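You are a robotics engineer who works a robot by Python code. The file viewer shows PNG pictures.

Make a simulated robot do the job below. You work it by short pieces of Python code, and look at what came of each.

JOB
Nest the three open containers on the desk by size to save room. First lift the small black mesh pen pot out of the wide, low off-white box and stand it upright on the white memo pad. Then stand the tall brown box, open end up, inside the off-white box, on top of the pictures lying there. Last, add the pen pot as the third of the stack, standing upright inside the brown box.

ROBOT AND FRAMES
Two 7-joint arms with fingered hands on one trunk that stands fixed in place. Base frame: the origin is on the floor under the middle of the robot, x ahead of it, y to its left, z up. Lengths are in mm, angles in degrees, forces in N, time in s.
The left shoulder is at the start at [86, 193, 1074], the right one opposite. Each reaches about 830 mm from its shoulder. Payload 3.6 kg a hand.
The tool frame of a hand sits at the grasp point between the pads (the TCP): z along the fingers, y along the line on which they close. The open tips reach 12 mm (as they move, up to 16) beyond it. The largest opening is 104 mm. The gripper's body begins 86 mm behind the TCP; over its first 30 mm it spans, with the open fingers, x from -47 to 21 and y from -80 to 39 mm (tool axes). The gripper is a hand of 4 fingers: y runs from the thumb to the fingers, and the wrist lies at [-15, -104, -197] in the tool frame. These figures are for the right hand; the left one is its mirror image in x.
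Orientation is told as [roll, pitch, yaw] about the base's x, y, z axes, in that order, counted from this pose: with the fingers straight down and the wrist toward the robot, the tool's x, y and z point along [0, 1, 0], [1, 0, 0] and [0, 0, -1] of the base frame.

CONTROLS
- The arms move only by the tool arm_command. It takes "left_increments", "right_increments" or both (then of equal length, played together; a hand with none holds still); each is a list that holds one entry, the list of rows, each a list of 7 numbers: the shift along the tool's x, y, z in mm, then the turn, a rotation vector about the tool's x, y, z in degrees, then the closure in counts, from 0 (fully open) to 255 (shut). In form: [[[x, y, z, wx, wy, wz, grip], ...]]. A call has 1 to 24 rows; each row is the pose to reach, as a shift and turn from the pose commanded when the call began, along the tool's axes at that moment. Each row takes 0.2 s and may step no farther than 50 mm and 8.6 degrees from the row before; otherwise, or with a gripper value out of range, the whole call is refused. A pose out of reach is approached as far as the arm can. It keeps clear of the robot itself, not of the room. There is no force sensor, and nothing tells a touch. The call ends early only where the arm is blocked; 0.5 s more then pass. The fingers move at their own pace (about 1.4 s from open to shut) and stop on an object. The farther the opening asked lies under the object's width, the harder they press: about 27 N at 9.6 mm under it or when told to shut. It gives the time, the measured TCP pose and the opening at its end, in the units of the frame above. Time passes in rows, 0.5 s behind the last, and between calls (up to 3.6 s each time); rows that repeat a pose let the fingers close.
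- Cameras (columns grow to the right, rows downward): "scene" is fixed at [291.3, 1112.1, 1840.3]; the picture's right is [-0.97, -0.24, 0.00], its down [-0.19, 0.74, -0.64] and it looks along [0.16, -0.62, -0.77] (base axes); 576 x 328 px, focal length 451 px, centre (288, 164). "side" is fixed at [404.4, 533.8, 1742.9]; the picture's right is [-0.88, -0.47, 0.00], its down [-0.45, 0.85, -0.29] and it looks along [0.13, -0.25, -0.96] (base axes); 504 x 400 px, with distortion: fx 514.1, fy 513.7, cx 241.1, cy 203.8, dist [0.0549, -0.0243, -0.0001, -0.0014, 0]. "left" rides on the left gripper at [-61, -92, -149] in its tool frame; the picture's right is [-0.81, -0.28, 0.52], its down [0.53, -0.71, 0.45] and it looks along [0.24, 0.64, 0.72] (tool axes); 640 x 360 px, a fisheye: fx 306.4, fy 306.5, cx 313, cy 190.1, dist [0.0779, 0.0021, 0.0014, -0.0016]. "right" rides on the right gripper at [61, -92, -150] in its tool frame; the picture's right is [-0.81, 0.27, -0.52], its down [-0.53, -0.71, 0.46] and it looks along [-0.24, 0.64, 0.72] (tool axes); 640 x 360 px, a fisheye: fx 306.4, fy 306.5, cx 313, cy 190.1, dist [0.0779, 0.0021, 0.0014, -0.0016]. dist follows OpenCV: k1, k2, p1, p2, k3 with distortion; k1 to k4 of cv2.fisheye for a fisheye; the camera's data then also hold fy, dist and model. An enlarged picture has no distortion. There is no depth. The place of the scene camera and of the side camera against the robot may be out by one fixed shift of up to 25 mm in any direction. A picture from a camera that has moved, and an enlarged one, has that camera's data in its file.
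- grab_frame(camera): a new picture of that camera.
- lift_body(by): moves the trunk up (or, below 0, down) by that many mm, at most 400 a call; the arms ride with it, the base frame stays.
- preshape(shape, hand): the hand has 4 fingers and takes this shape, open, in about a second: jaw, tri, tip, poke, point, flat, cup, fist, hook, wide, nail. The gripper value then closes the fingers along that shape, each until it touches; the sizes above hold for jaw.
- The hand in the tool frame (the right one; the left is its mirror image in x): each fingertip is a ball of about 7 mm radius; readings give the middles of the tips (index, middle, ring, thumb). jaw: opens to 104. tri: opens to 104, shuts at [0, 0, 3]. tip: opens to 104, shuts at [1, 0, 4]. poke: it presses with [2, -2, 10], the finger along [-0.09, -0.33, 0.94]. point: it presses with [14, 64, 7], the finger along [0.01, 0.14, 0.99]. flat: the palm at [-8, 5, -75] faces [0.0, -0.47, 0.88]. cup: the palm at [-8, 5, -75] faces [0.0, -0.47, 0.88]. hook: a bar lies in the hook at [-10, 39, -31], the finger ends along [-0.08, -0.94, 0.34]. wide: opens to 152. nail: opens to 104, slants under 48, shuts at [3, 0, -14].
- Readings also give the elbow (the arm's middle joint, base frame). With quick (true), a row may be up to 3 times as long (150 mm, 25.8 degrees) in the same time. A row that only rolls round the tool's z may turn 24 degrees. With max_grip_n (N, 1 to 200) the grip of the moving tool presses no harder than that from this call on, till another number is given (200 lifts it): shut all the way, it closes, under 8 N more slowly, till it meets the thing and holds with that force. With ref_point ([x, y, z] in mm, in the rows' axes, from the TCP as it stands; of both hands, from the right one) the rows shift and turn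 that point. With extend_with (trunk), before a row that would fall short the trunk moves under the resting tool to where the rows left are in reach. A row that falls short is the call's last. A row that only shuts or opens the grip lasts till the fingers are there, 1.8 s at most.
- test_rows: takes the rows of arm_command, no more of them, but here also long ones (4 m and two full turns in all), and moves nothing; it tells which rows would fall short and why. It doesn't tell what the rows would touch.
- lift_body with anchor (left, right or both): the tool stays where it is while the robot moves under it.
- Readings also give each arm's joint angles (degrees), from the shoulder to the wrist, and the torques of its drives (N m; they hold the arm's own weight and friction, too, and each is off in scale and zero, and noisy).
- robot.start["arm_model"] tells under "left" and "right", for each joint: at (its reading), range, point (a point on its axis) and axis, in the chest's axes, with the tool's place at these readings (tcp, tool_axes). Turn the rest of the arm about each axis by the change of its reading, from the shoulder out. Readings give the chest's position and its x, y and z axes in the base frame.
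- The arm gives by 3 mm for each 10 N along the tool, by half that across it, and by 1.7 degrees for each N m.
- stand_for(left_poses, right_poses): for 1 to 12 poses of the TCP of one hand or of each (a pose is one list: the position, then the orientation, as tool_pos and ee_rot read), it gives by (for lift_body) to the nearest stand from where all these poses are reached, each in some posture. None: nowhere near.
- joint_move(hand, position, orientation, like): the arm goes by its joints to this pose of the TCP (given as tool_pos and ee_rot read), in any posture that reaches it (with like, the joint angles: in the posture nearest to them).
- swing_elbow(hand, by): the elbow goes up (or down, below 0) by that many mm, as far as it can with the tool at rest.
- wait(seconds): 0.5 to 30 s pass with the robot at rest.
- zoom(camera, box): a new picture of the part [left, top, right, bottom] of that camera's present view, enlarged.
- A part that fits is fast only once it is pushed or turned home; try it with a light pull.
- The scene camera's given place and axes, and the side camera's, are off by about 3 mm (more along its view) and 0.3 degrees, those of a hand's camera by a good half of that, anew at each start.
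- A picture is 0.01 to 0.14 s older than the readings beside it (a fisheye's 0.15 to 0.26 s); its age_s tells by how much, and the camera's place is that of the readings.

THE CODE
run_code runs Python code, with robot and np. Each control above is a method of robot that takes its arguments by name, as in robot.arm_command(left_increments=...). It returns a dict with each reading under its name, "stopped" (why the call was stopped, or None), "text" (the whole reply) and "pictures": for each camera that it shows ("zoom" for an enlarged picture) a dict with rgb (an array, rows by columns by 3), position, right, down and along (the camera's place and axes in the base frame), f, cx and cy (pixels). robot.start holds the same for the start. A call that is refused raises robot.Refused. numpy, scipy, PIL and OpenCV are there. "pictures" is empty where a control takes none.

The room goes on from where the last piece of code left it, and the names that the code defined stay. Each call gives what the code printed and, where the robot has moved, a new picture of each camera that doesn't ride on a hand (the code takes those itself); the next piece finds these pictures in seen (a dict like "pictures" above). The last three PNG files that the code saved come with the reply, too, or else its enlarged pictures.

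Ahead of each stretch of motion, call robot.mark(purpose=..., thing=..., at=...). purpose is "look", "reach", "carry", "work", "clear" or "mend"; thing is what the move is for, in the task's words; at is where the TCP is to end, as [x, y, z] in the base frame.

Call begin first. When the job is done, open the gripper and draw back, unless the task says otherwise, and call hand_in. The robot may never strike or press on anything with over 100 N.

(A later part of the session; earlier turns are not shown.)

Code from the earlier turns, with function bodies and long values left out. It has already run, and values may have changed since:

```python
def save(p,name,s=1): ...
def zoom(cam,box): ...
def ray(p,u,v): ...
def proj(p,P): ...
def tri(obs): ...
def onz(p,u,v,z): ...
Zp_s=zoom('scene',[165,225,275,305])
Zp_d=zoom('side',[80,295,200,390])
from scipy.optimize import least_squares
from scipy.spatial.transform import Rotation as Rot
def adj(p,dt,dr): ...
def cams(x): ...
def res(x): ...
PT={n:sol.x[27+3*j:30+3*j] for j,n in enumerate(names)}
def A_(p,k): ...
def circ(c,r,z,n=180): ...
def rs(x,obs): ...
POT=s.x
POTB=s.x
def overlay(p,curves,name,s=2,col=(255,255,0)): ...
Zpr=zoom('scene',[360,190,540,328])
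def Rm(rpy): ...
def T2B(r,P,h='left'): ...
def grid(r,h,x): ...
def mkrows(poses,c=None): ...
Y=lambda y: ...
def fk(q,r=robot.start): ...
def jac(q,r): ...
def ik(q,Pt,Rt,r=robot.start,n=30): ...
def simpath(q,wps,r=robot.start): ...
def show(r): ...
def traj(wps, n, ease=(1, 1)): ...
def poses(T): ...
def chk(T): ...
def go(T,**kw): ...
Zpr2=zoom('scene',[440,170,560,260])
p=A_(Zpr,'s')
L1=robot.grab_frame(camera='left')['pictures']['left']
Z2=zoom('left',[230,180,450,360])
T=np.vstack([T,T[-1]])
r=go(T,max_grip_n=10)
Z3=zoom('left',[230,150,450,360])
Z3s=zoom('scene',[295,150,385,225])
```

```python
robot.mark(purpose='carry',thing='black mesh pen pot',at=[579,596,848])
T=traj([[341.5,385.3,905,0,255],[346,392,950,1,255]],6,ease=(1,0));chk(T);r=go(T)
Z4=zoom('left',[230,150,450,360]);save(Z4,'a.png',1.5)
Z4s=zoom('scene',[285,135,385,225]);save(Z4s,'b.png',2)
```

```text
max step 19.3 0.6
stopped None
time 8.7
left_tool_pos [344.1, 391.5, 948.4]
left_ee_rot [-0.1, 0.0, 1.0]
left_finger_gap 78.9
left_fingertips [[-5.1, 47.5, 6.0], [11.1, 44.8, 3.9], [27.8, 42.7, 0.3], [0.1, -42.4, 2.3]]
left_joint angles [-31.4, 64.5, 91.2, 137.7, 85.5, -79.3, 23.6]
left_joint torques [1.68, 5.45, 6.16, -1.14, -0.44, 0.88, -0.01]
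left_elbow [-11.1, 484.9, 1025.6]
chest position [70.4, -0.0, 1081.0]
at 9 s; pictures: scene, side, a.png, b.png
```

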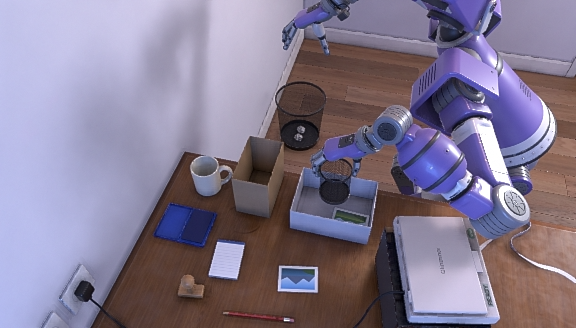

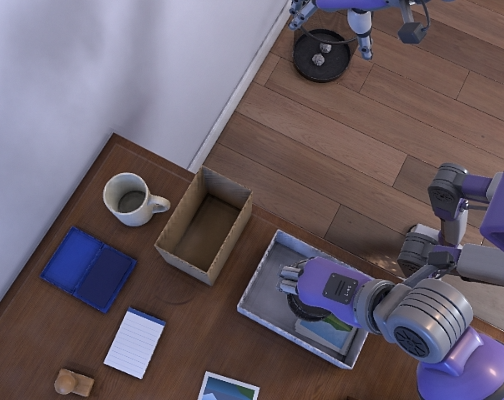

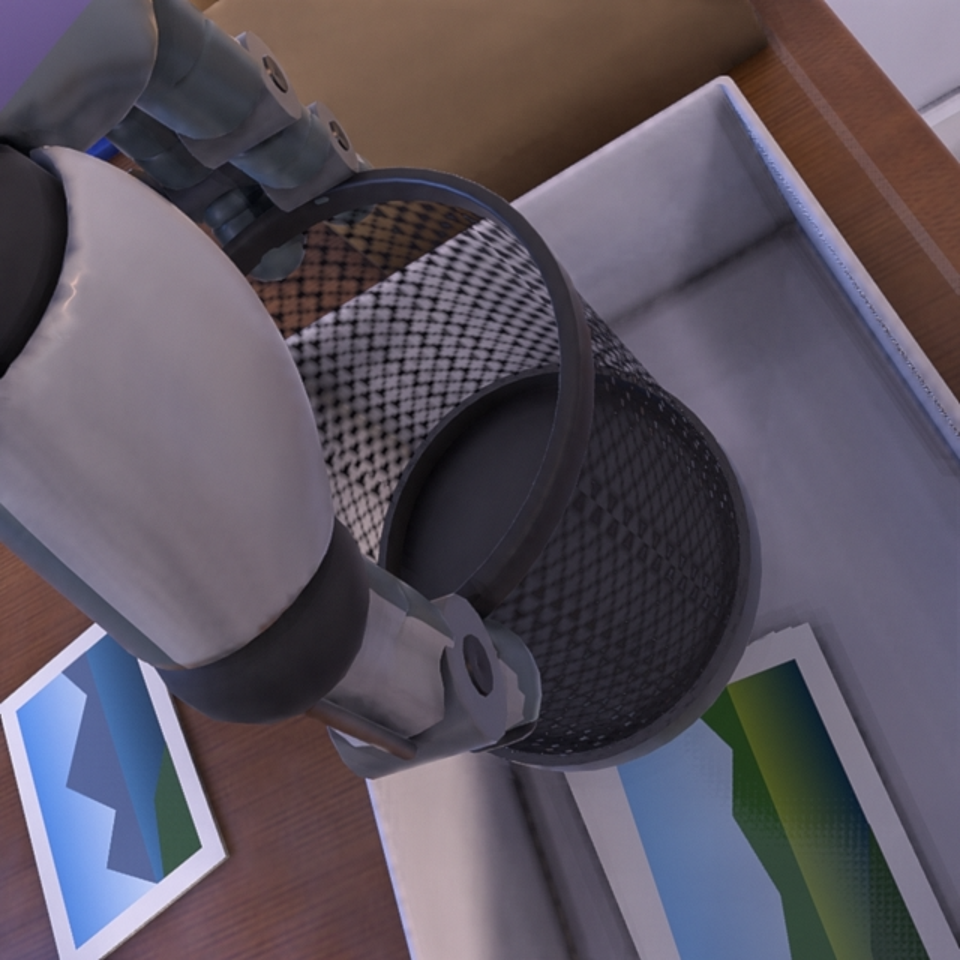

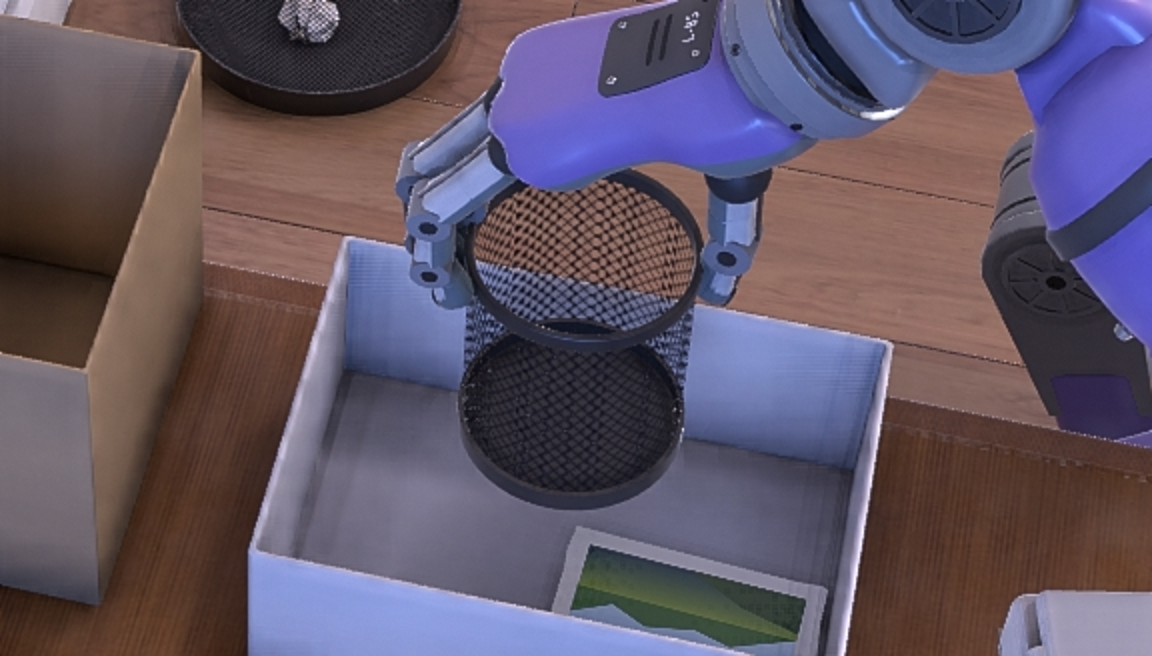

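```python
def potcirc(x,d,R=None,n=360):
    # x: top centre(3), tilt(2), H, R
    Rr=Rot.from_rotvec(np.radians([x[3],x[4],0])).as_matrix()
    return x[:3]+circ([0,0],R or x[6],-d,n)@Rr.T
def dcurve(p,c,u,v):
    uv=proj(p,c);a=uv[:-1];b=uv[1:];ab=b-a;t=np.clip(((np.array([u,v])-a)*ab).sum(1)/(ab*ab).sum(1),0,1)
    D=np.array([u,v])-(a+ab*t[:,None]);i=np.argmin((D*D).sum(1));nn=np.array([ab[i,1],-ab[i,0]])/np.linalg.norm(ab[i]);return D[i]@nn
def fitpot(obs,x0,prior=None):
    def f(x):
        r=[]
        for p,s,kind,pts in obs:
            d={'t':0,'b':x[5],'tl':5,'bu':x[5]-8}[kind];c=potcirc(x,d)
            r+=[dcurve(p,c,u/s,v/s) for u,v in pts]
        if prior is not None: r+=[(x[5]-prior[0])*2,(x[6]-prior[1])*4]
        r+=[x[3]*.05,x[4]*.05]
        return r
    s=least_squares(f,x0,diff_step=None);print('pot',s.x,'res',np.round(s.fun,1));return s.x
ps=A_(Z4s,'s')
obs=[(ps,2,'b',[(575,509),(500,487),(650,484),(460,420),(684,430)]),(ps,2,'t',[(703,252),(660,181),(632,168),(500,190),(468,245)]),(ps,2,'tl',[(590,352),(520,330),(660,331)]),
(Z4,1.5,'t',[(400,168),(470,183),(345,179),(240,237)]),(Z4,1.5,'tl',[(595,390),(578,490),(520,580)]),(Z4,1.5,'b',[(762,560),(735,670),(660,745),(570,771)])]
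xp=fitpot(obs,np.array([345,396,957,0,0,95,41.]))
cs=[potcirc(xp,0),potcirc(xp,xp[5])]
overlay(ps,cs,'a.png');overlay(Z4,cs,'b.png',1.5)
Rt=Rm(r['left_ee_rot']);print('top in tool',Rt.T@(xp[:3]-r['left_tool_pos']),'bottom in tool',Rt.T@(cs[1][:-1].mean(0)-r['left_tool_pos']))
print('pic corner',tri([(ps,577/2,527/2),(Z4,808/1.5,623/1.5)]))
```

```text
pot [346.1 394.3 952.4   1.3   1.6  94.3  40.5] res [ 0.  -0.6  1.4  0.   0.   1.8 -0.5 -0.5  1.6 -0.1 -1.2  0.6  1.  -1.1
  1.2  0.2 -0.6  0.7 -2.   0.8 -0.3 -0.3  0.6 -0.8  0.1  0.1]
top in tool [ 2.8  2.1 -4. ] bottom in tool [ 5.1 -0.6 90.2]
pic corner (array([337.7, 370.3, 754.8]), [0.0, 0.0])
at 9 s; pictures: a.png, b.png
```

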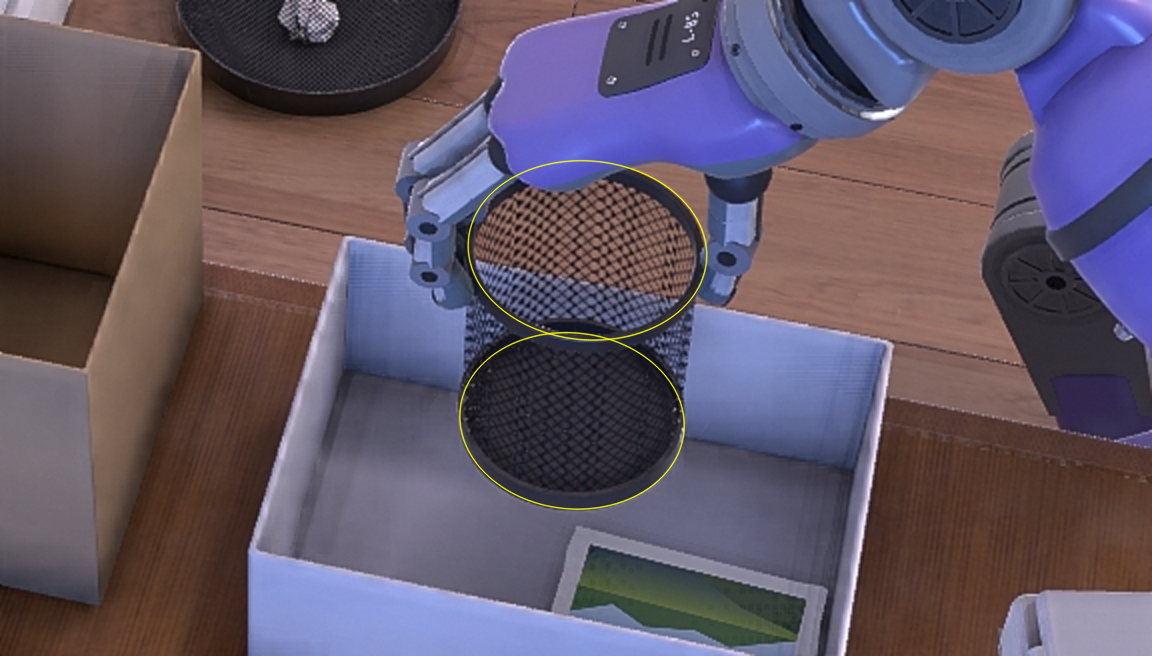

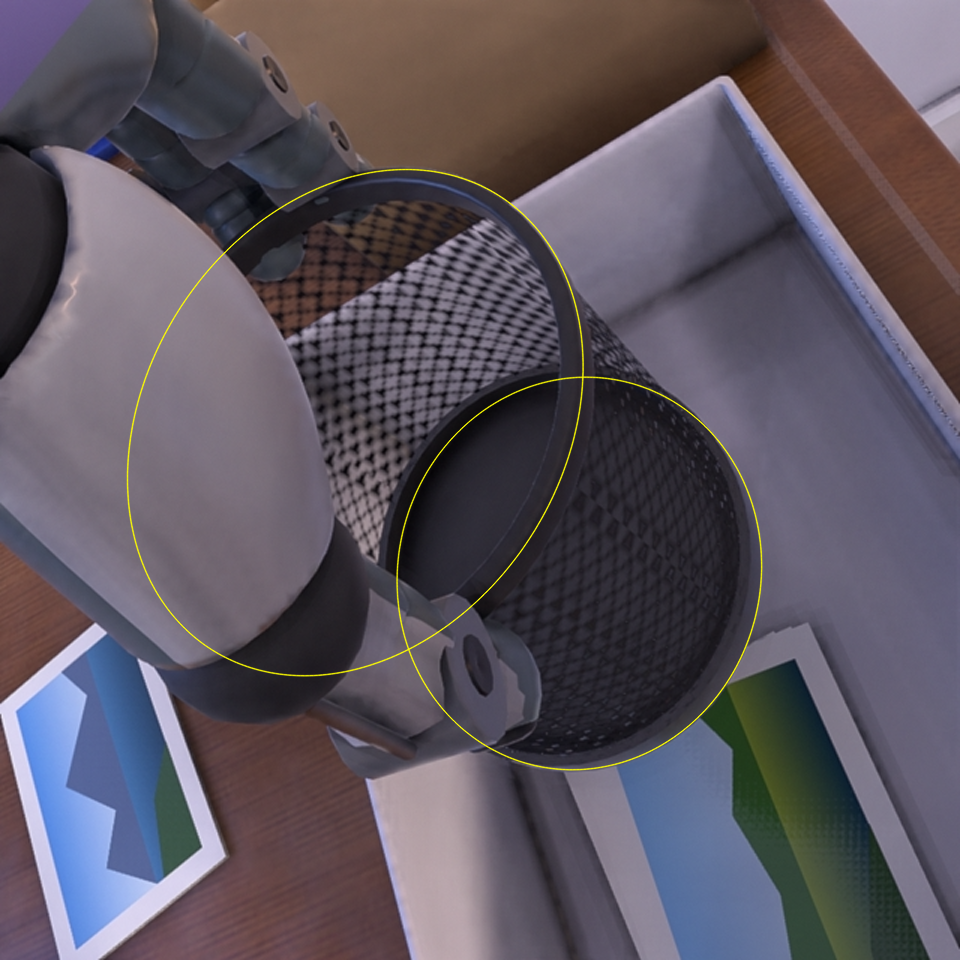

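```python
robot.mark(purpose='carry',thing='black mesh pen pot',at=[584,597.5,850])
T=traj([[385,445,960,5,255],[460,530,955,12,255],[560,590,915,19,255],[584,597.5,872,20,255]],12,ease=(1,1))
T=np.vstack([T,[[584,597.5,z,20,255] for z in(863,856,852,850.5)]])
T[-5,2]=873;T[-6,2]=max(T[-6,2],882)
print(T);chk(T)
```

```text
[[352.6 401.6 952.6   1.7 255. ]
 [366.6 420.9 957.3   3.1 255. ]
 [388.7 449.6 960.    5.4 255. ]
 [412.1 479.3 959.2   7.7 255. ]
 [436.7 507.9 957.3  10.  255. ]
 [462.9 532.4 954.7  12.2 255. ]
 [493.9 554.4 947.8  14.6 255. ]
 [526.8 574.2 935.4  17.  255. ]
 [555.2 588.1 918.9  18.8 255. ]
 [571.7 594.2 899.6  19.5 255. ]
 [580.4 596.8 882.   19.9 255. ]
 [584.  597.5 873.   20.  255. ]
 [584.  597.5 863.   20.  255. ]
 [584.  597.5 856.   20.  255. ]
 [584.  597.5 852.   20.  255. ]
 [584.  597.5 850.5  20.  255. ]]
max step 40.3 2.4
at 9 s; pictures: none, as the robot has not moved
```

```python
T[-6,2]=885
r=go(T)
Z5=zoom('left',[230,150,450,360]);Z5s=zoom('scene',[175,195,285,290]);Z5d=zoom('side',[70,280,220,400])
pad=np.array([PT[k] for k in('P1','P2','P3','P4','P1')])
c=T2B(r,[5.1,-.6,90.2])[0];print(c)
overlay(Z5,[pad,circ(c,40.5,c[2])],'a.png',1.5);overlay(A_(Z5s,'s'),[pad,circ(c,40.5,c[2])],'b.png');save(Z5d,'c.png',1.5)
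```

```text
stopped None
time 12.1
left_tool_pos [585.4, 598.0, 850.6]
left_ee_rot [0.0, -0.1, 20.0]
left_finger_gap 78.9
left_fingertips [[-4.9, 45.6, 6.1], [10.3, 46.3, 3.9], [27.8, 42.7, 0.3], [0.1, -42.4, 2.3]]
left_joint angles [-46.4, 107.6, 73.8, 59.5, 91.2, -47.9, 8.5]
left_joint torques [17.52, 1.98, 6.75, -0.84, -0.13, 0.72, 0.02]
left_elbow [209.4, 481.0, 1070.4]
chest position [72.1, -0.6, 1072.6]
[583.2 602.6 760.4]
at 12 s; pictures: scene, side, a.png, b.png, c.png
```

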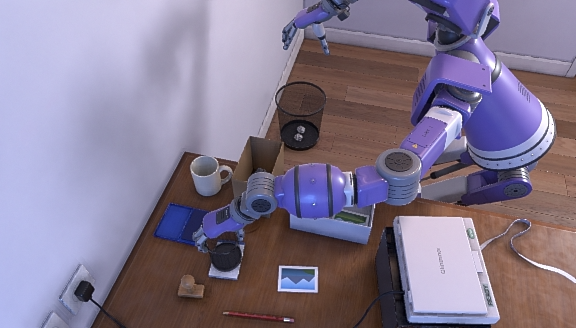

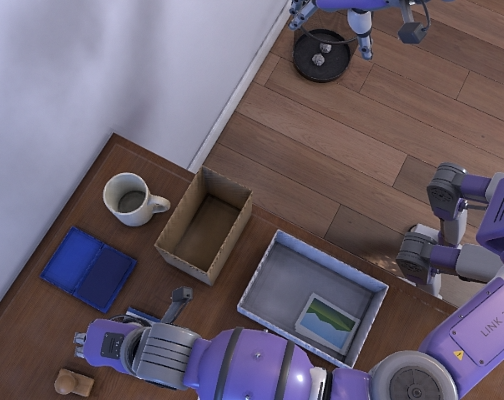

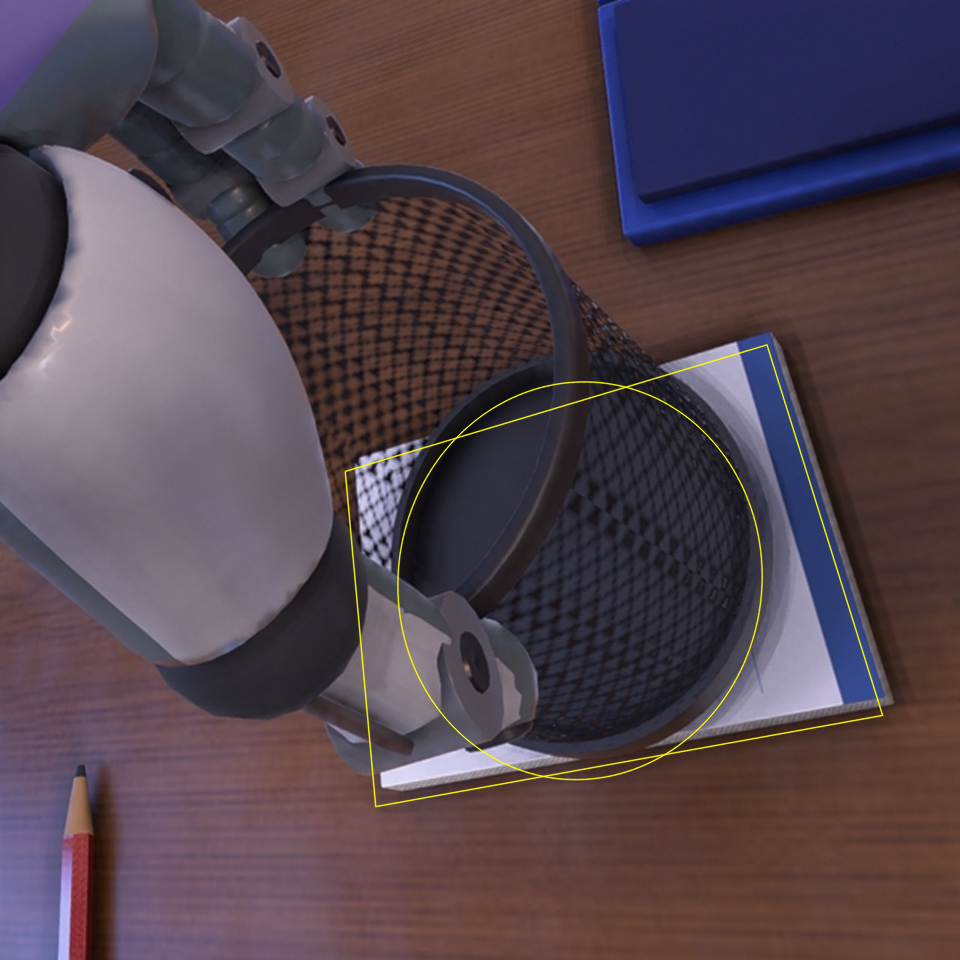

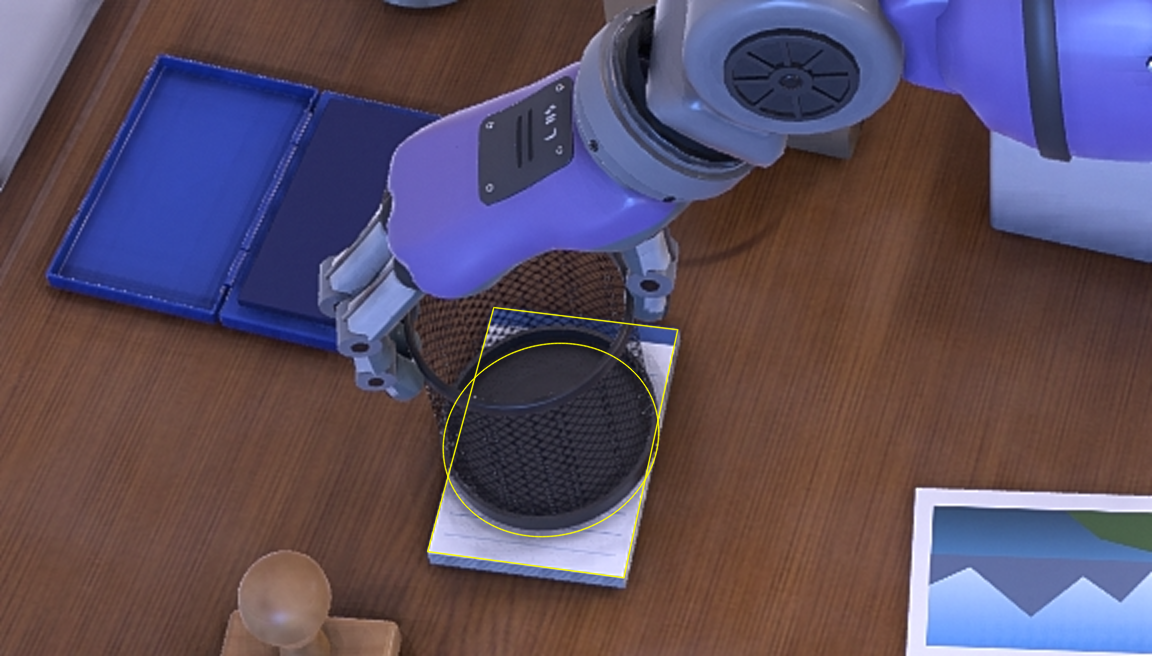

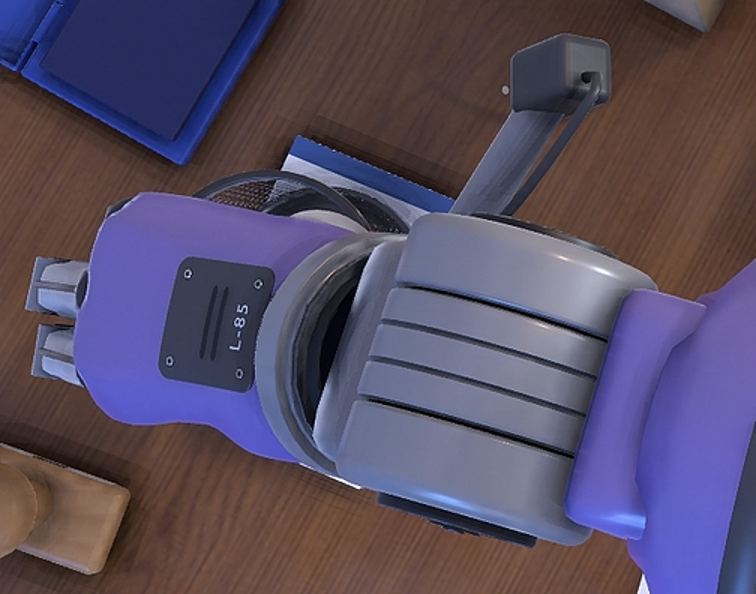

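```python
ps=A_(Z5s,'s')
obs=[(ps,2,'b',[(545,529),(480,510),(610,505)]),(ps,2,'tl',[(515,415),(450,398),(590,385)]),
(Z5,1.5,'t',[(400,165),(470,183),(345,174),(240,234)]),(Z5,1.5,'tl',[(588,380),(572,490),(515,580)]),(Z5,1.5,'b',[(773,545),(745,655),(660,740),(590,759)])]
xp=fitpot(obs,np.array([585,600,855,0,0,94.3,40.5]),prior=(94.3,40.5))
print(potcirc(xp,xp[5])[:-1].mean(0))
print(tri([(A_(Zp_s,'s'),779/2,145/2),(A_(Zp_d,'d'),714/2,228/2),(Z5,884/1.5,701/1.5)]),tri([(A_(Zp_s,'s'),560/2,119/2),(A_(Zp_d,'d'),411/2,102/2),(Z5,770/1.5,332/1.5)]))
```

```text
pot [587.3 602.  855.8  -1.4   0.4  94.4  40.5] res [-1.   1.3 -1.4 -0.8  1.6 -1.2 -1.   0.9 -0.1  0.3  0.4 -2.1  1.8 -1.1
  1.   0.4 -0.4  0.2  0.  -0.1  0. ]
[586.7 599.8 761.4]
(array([552.3, 545.7, 758.8]), [0.8, 0.9, 1.5]) (array([624.6, 553.8, 759.6]), [0.8, 1.0, 1.8])
at 12 s; pictures: none, as the robot has not moved
```

```python
robot.mark(purpose='clear',thing='black mesh pen pot',at=[584,597,885])
T=np.array([[584,597.5,849,20,255],[584,597.5,849,20,72],[584,597.5,856,20,68],[584,597,872,20,62],[583,594,895,20,56]])
r=go(T)
robot.mark(purpose='reach',thing='tall brown box',at=[556.6,366.5,890])
T=traj([[578,560,930,17,52],[566,460,950,7,50],[558,385,945,1,50],[556.6,366.5,922,0,50]],9,ease=(0,1));chk(T);r=go(T)
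Z6=zoom('left',[200,80,520,360]);Z6s=zoom('scene',[175,195,285,290])
BR=np.array([PT[k] for k in 'ABCDA'])
overlay(Z6,[BR]+[T2B(r,t) for t in r['left_fingertips']],'a.png',1.5);save(Z6s,'b.png',2)
```

```text
stopped None
time 14.5
left_tool_pos [583.6, 595.0, 894.9]
left_ee_rot [0.0, -0.1, 20.0]
left_finger_gap 117.0
left_fingertips [[-5.5, 66.3, -1.6], [11.0, 65.5, 0.1], [27.3, 68.3, -4.3], [0.0, -65.9, -1.7]]
left_joint angles [-40.0, 107.1, 74.1, 60.9, 89.1, -54.3, 9.0]
left_joint torques [16.29, 4.11, 6.74, -0.76, -0.13, 0.63, 0.07]
left_elbow [205.1, 480.8, 1083.9]
chest position [71.9, -0.7, 1072.6]
max step 34.6 3.4
stopped None
time 16.7
left_tool_pos [555.7, 366.9, 922.5]
left_ee_rot [-0.2, 0.2, 0.0]
left_finger_gap 120.3
left_fingertips [[-6.4, 66.9, -2.1], [11.5, 68.7, -1.0], [27.4, 68.5, -4.1], [0.3, -67.7, -3.5]]
left_joint angles [-32.0, 103.6, 73.6, 104.3, 78.6, -62.2, 31.4]
left_joint torques [14.42, 4.33, 8.05, -0.98, -0.3, 0.71, 0.0]
left_elbow [185.7, 487.9, 1094.0]
chest position [71.4, -0.5, 1072.8]
at 17 s; pictures: scene, side, a.png, b.png
```

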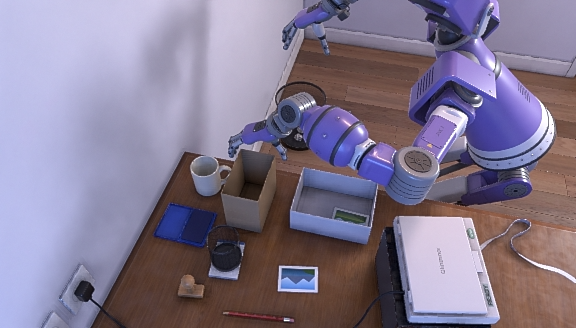

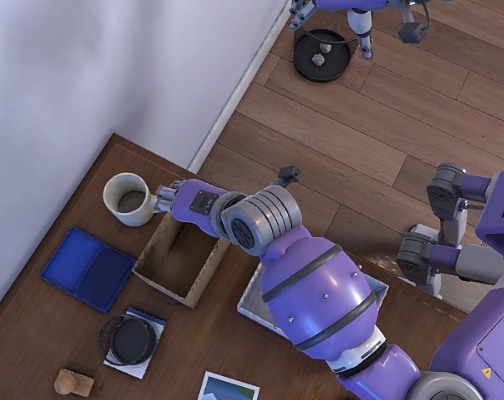

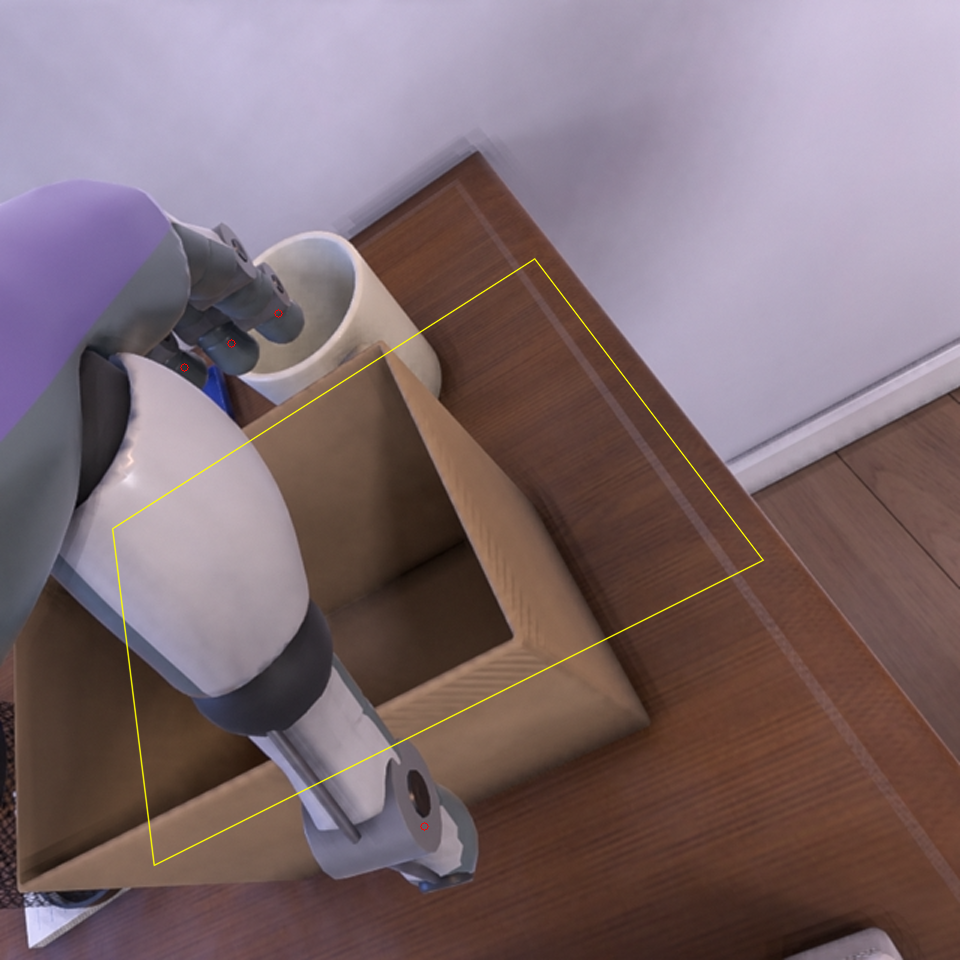

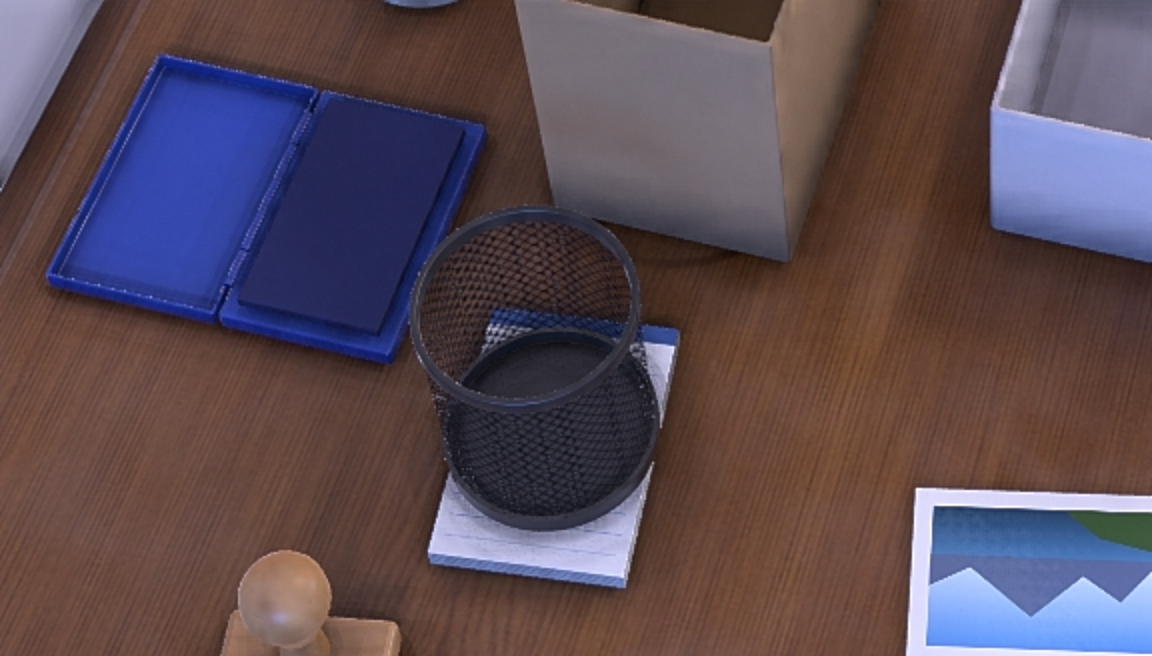

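```python
Z7s=zoom('scene',[195,140,305,240]);Z7d=zoom('side',[115,190,265,320]);Z7l=zoom('left',[170,130,450,360])
save(Z7s,'a.png',2);save(Z7d,'b.png',2);save(Z7l,'c.png',2)
```

```text
at 17 s; pictures: a.png, b.png, c.png
```

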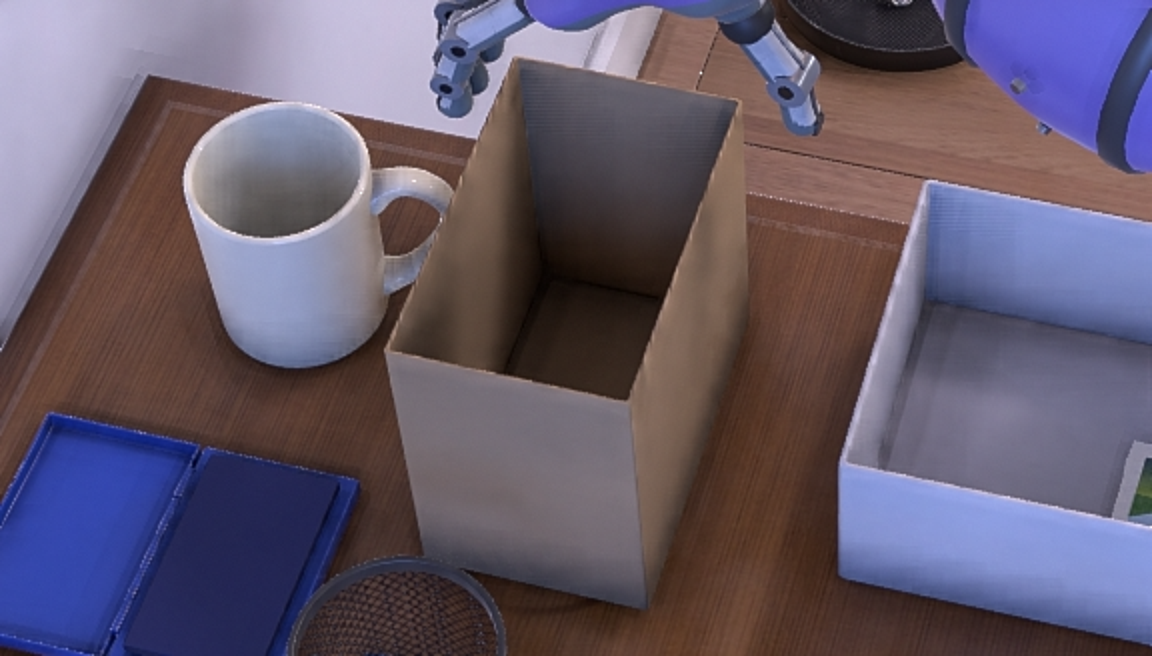

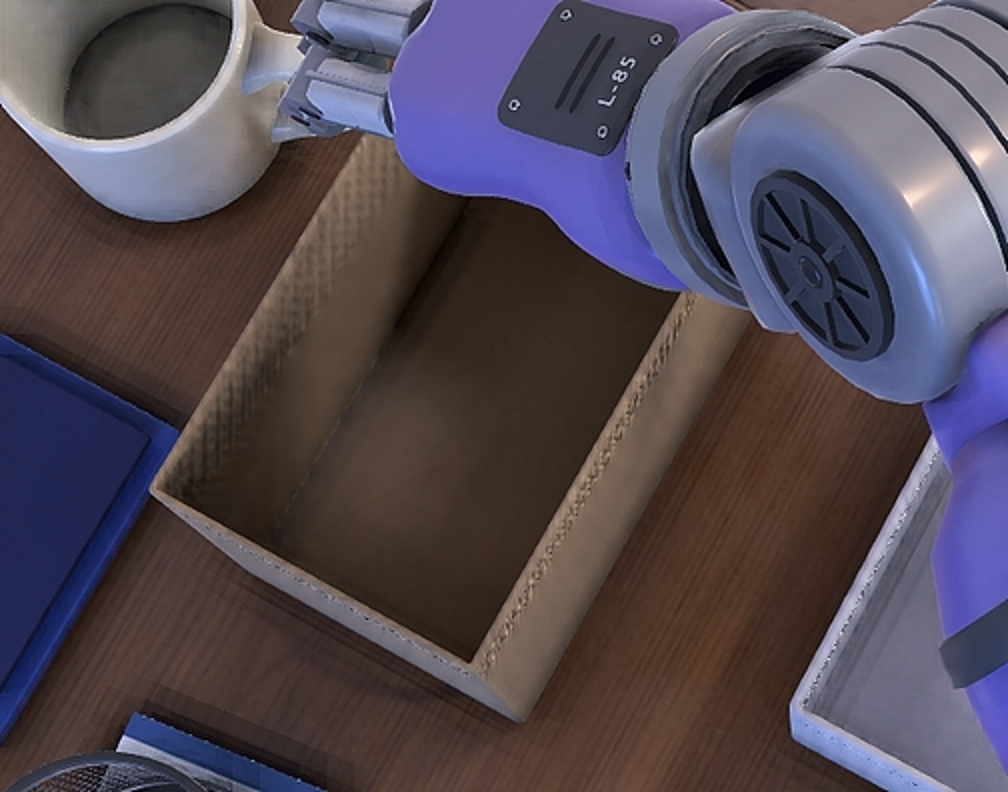

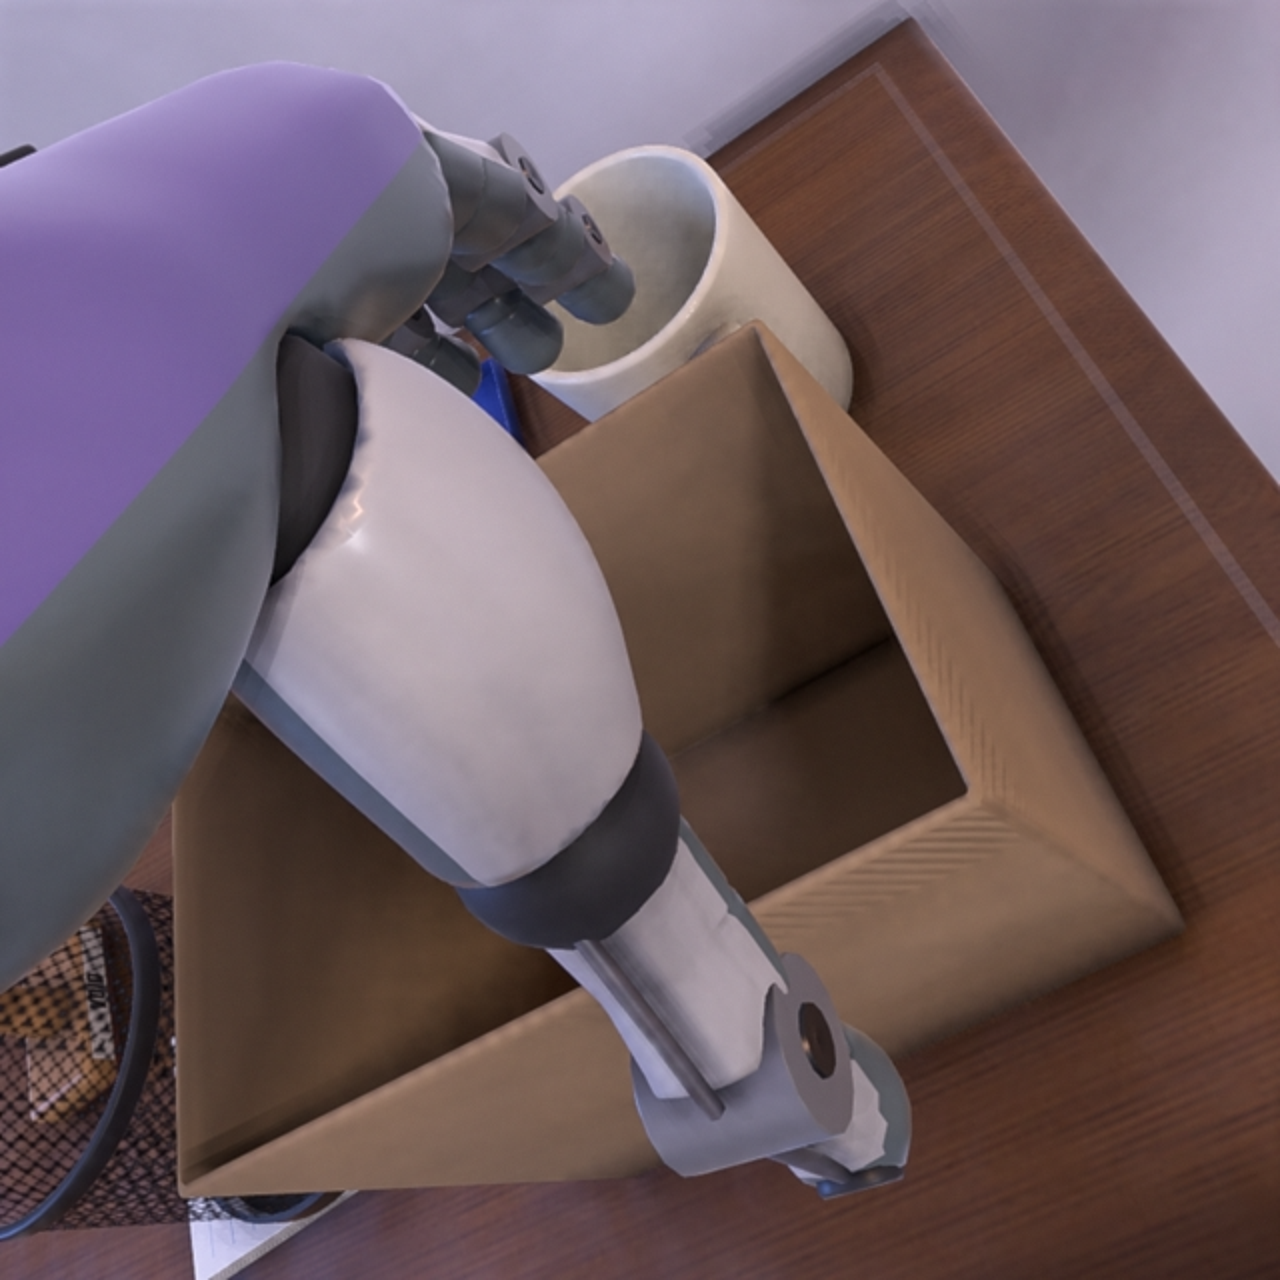

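```python
s_,d_,l_=A_(Z7s,'s'),A_(Z7d,'d'),Z7l
N={'A':tri([(s_,515/2,57/2),(l_,757/2,319/2)]),'B':tri([(s_,741/2,100/2),(l_,982/2,800/2)]),'C':tri([(s_,630/2,403/2),(d_,474/2,676/2),(l_,180/2,1197/2)]),'D':tri([(s_,385/2,350/2),(d_,149/2,490/2)]),'C0':tri([(s_,646/2,609/2),(d_,523/2,724/2)])}
for k in N:print(k,N[k],N[k][0]-PT[k])
print(onz(l_,1186/2,927/2,750))
BC=np.mean([N[k][0] for k in 'ABCD'],0);print(BC)
for a,b in['AB','BC','CD','DA']:
    d=N[b][0]-N[a][0];print(a,b,round(np.linalg.norm(d),1),round(np.degrees(np.arctan2(d[1],d[0])),1))
```

```text
A (array([617.2, 342. , 896.6]), [0.7, 0.7]) [ 9.4 50.  -3.3]
B (array([518.5, 342.6, 898. ]), [1.0, 1.0]) [ 8.3 51.3 -1.8]
C (array([519.6, 501. , 897. ]), [1.4, 1.6, 0.9]) [10.6 51.4 -3.4]
D (array([617.9, 501.2, 900.7]), [0.0, 0.0]) [10.5 51.8 -0.2]
C0 (array([519.7, 502.3, 752.8]), [0.3, 0.3]) [ 9.5 52.9  1.6]
[518.5 342.4 750. ]
[568.3 421.7 898.1]
A B 98.8 179.6
B C 158.4 89.6
C D 98.3 0.1
D A 159.3 -90.2
at 17 s; pictures: none, as the robot has not moved
```

```python
robot.mark(purpose='reach',thing='tall brown box',at=[567,417.7,888])
T=traj([[564,400,921,0,50],[567,416,908,0,52],[567,417.7,888,0,58]],6);chk(T);print(T);r=go(T)
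Z8=zoom('left',[200,80,520,360]);Z8s=zoom('scene',[195,130,305,240])
BR=np.array([N[k][0] for k in 'ABCDA'])
overlay(Z8,[BR]+[T2B(r,t) for t in r['left_fingertips']],'a.png',1.5);overlay(A_(Z8s,'s'),[BR],'b.png',2)
```

```text
max step 16.4 0.0
[[558.5 374.7 922.    0.   50. ]
 [562.  390.2 921.5   0.   50. ]
 [564.9 404.3 919.8   0.   50.1]
 [567.  415.9 908.4   0.   51.9]
 [567.  417.5 894.7   0.   55.7]
 [567.  417.7 888.    0.   58. ]]
stopped None
time 18.4
left_tool_pos [568.1, 418.8, 887.3]
left_ee_rot [0.2, 0.0, -0.1]
left_finger_gap 114.4
left_fingertips [[-6.3, 66.2, -0.9], [11.2, 65.7, 0.6], [27.2, 65.5, -4.2], [0.0, -66.2, -2.2]]
left_joint angles [-34.9, 102.4, 70.0, 95.7, 81.4, -54.6, 21.5]
left_joint torques [15.85, 4.05, 8.18, -0.46, -0.32, 0.64, 0.09]
left_elbow [179.6, 490.7, 1084.7]
chest position [71.5, -0.4, 1072.8]
at 18 s; pictures: scene, side, a.png, b.png
```

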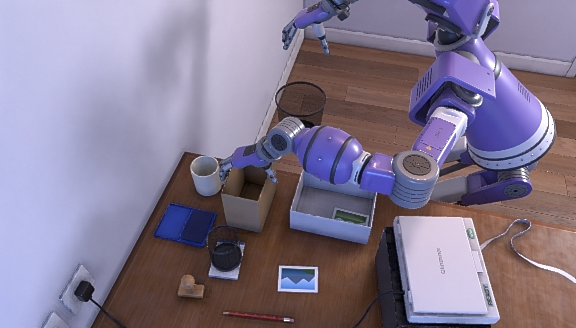

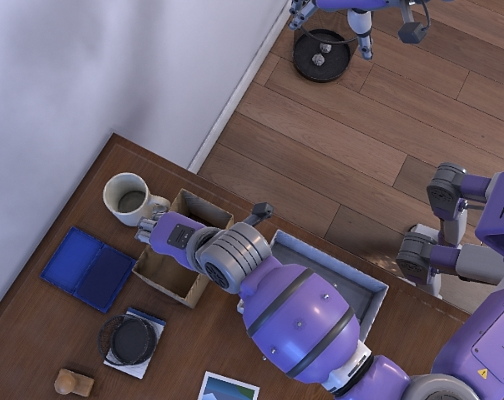

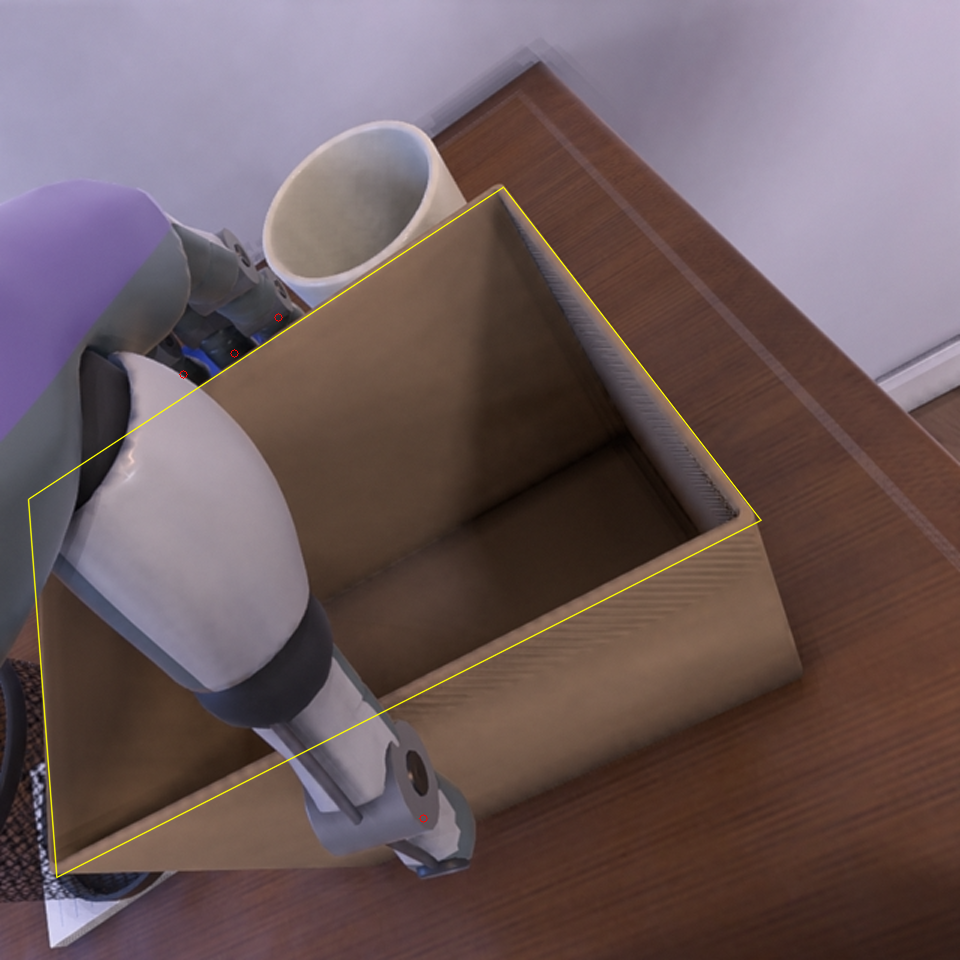

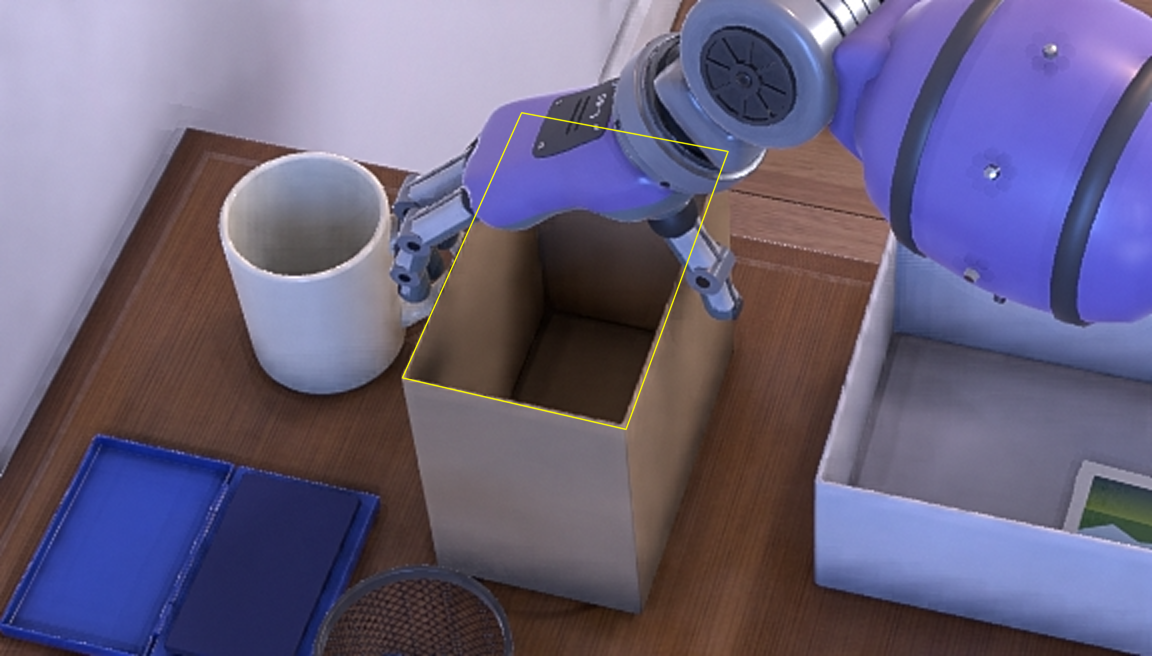

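```python
r=go([[565.5,417.3,888,0,70],[565.5,417.3,888,0,255]],max_grip_n=12)
Z9=zoom('left',[200,80,520,360])
save(Z9,'c.png',1.5)
if 85<r['left_finger_gap']<112:
    robot.mark(purpose='carry',thing='tall brown box',at=[322,400,893])
    T=traj([[565.5,417.3,940,0,255],[560,417,1002,0,255]],7,ease=(1,1));chk(T);r=go(T)
    Z10=zoom('left',[170,80,520,360]);Z10s=zoom('scene',[185,100,315,230])
    save(Z10,'a.png',2);save(Z10s,'b.png',2)
```

```text
stopped None
time 19.5
left_tool_pos [564.8, 420.3, 884.9]
left_ee_rot [0.2, 0.0, -0.1]
left_finger_gap 106.4
left_fingertips [[-5.8, 62.3, 1.2], [10.7, 57.4, 4.6], [26.4, 55.5, -0.3], [-0.4, -60.3, 1.0]]
left_joint angles [-34.8, 102.0, 70.0, 96.1, 81.2, -54.6, 21.6]
left_joint torques [14.51, 5.03, 8.11, -0.71, -0.31, 0.77, 0.09]
left_elbow [177.8, 493.4, 1082.1]
chest position [71.6, -0.4, 1072.8]
max step 20.5 0.0
stopped None
time 21.4
left_tool_pos [560.2, 418.8, 1001.4]
left_ee_rot [0.1, 0.0, -0.1]
left_finger_gap 99.9
left_fingertips [[-6.4, 59.1, 1.5], [10.9, 55.1, 4.5], [27.3, 55.4, -0.3], [0.1, -58.0, 2.3]]
left_joint angles [-22.1, 105.2, 75.2, 91.7, 88.2, -71.3, 17.3]
left_joint torques [16.06, 7.47, 8.19, -1.1, -0.11, 0.66, -0.02]
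left_elbow [186.3, 484.3, 1109.4]
chest position [71.3, -0.5, 1068.6]
at 21 s; pictures: scene, side, c.png, a.png, b.png
```

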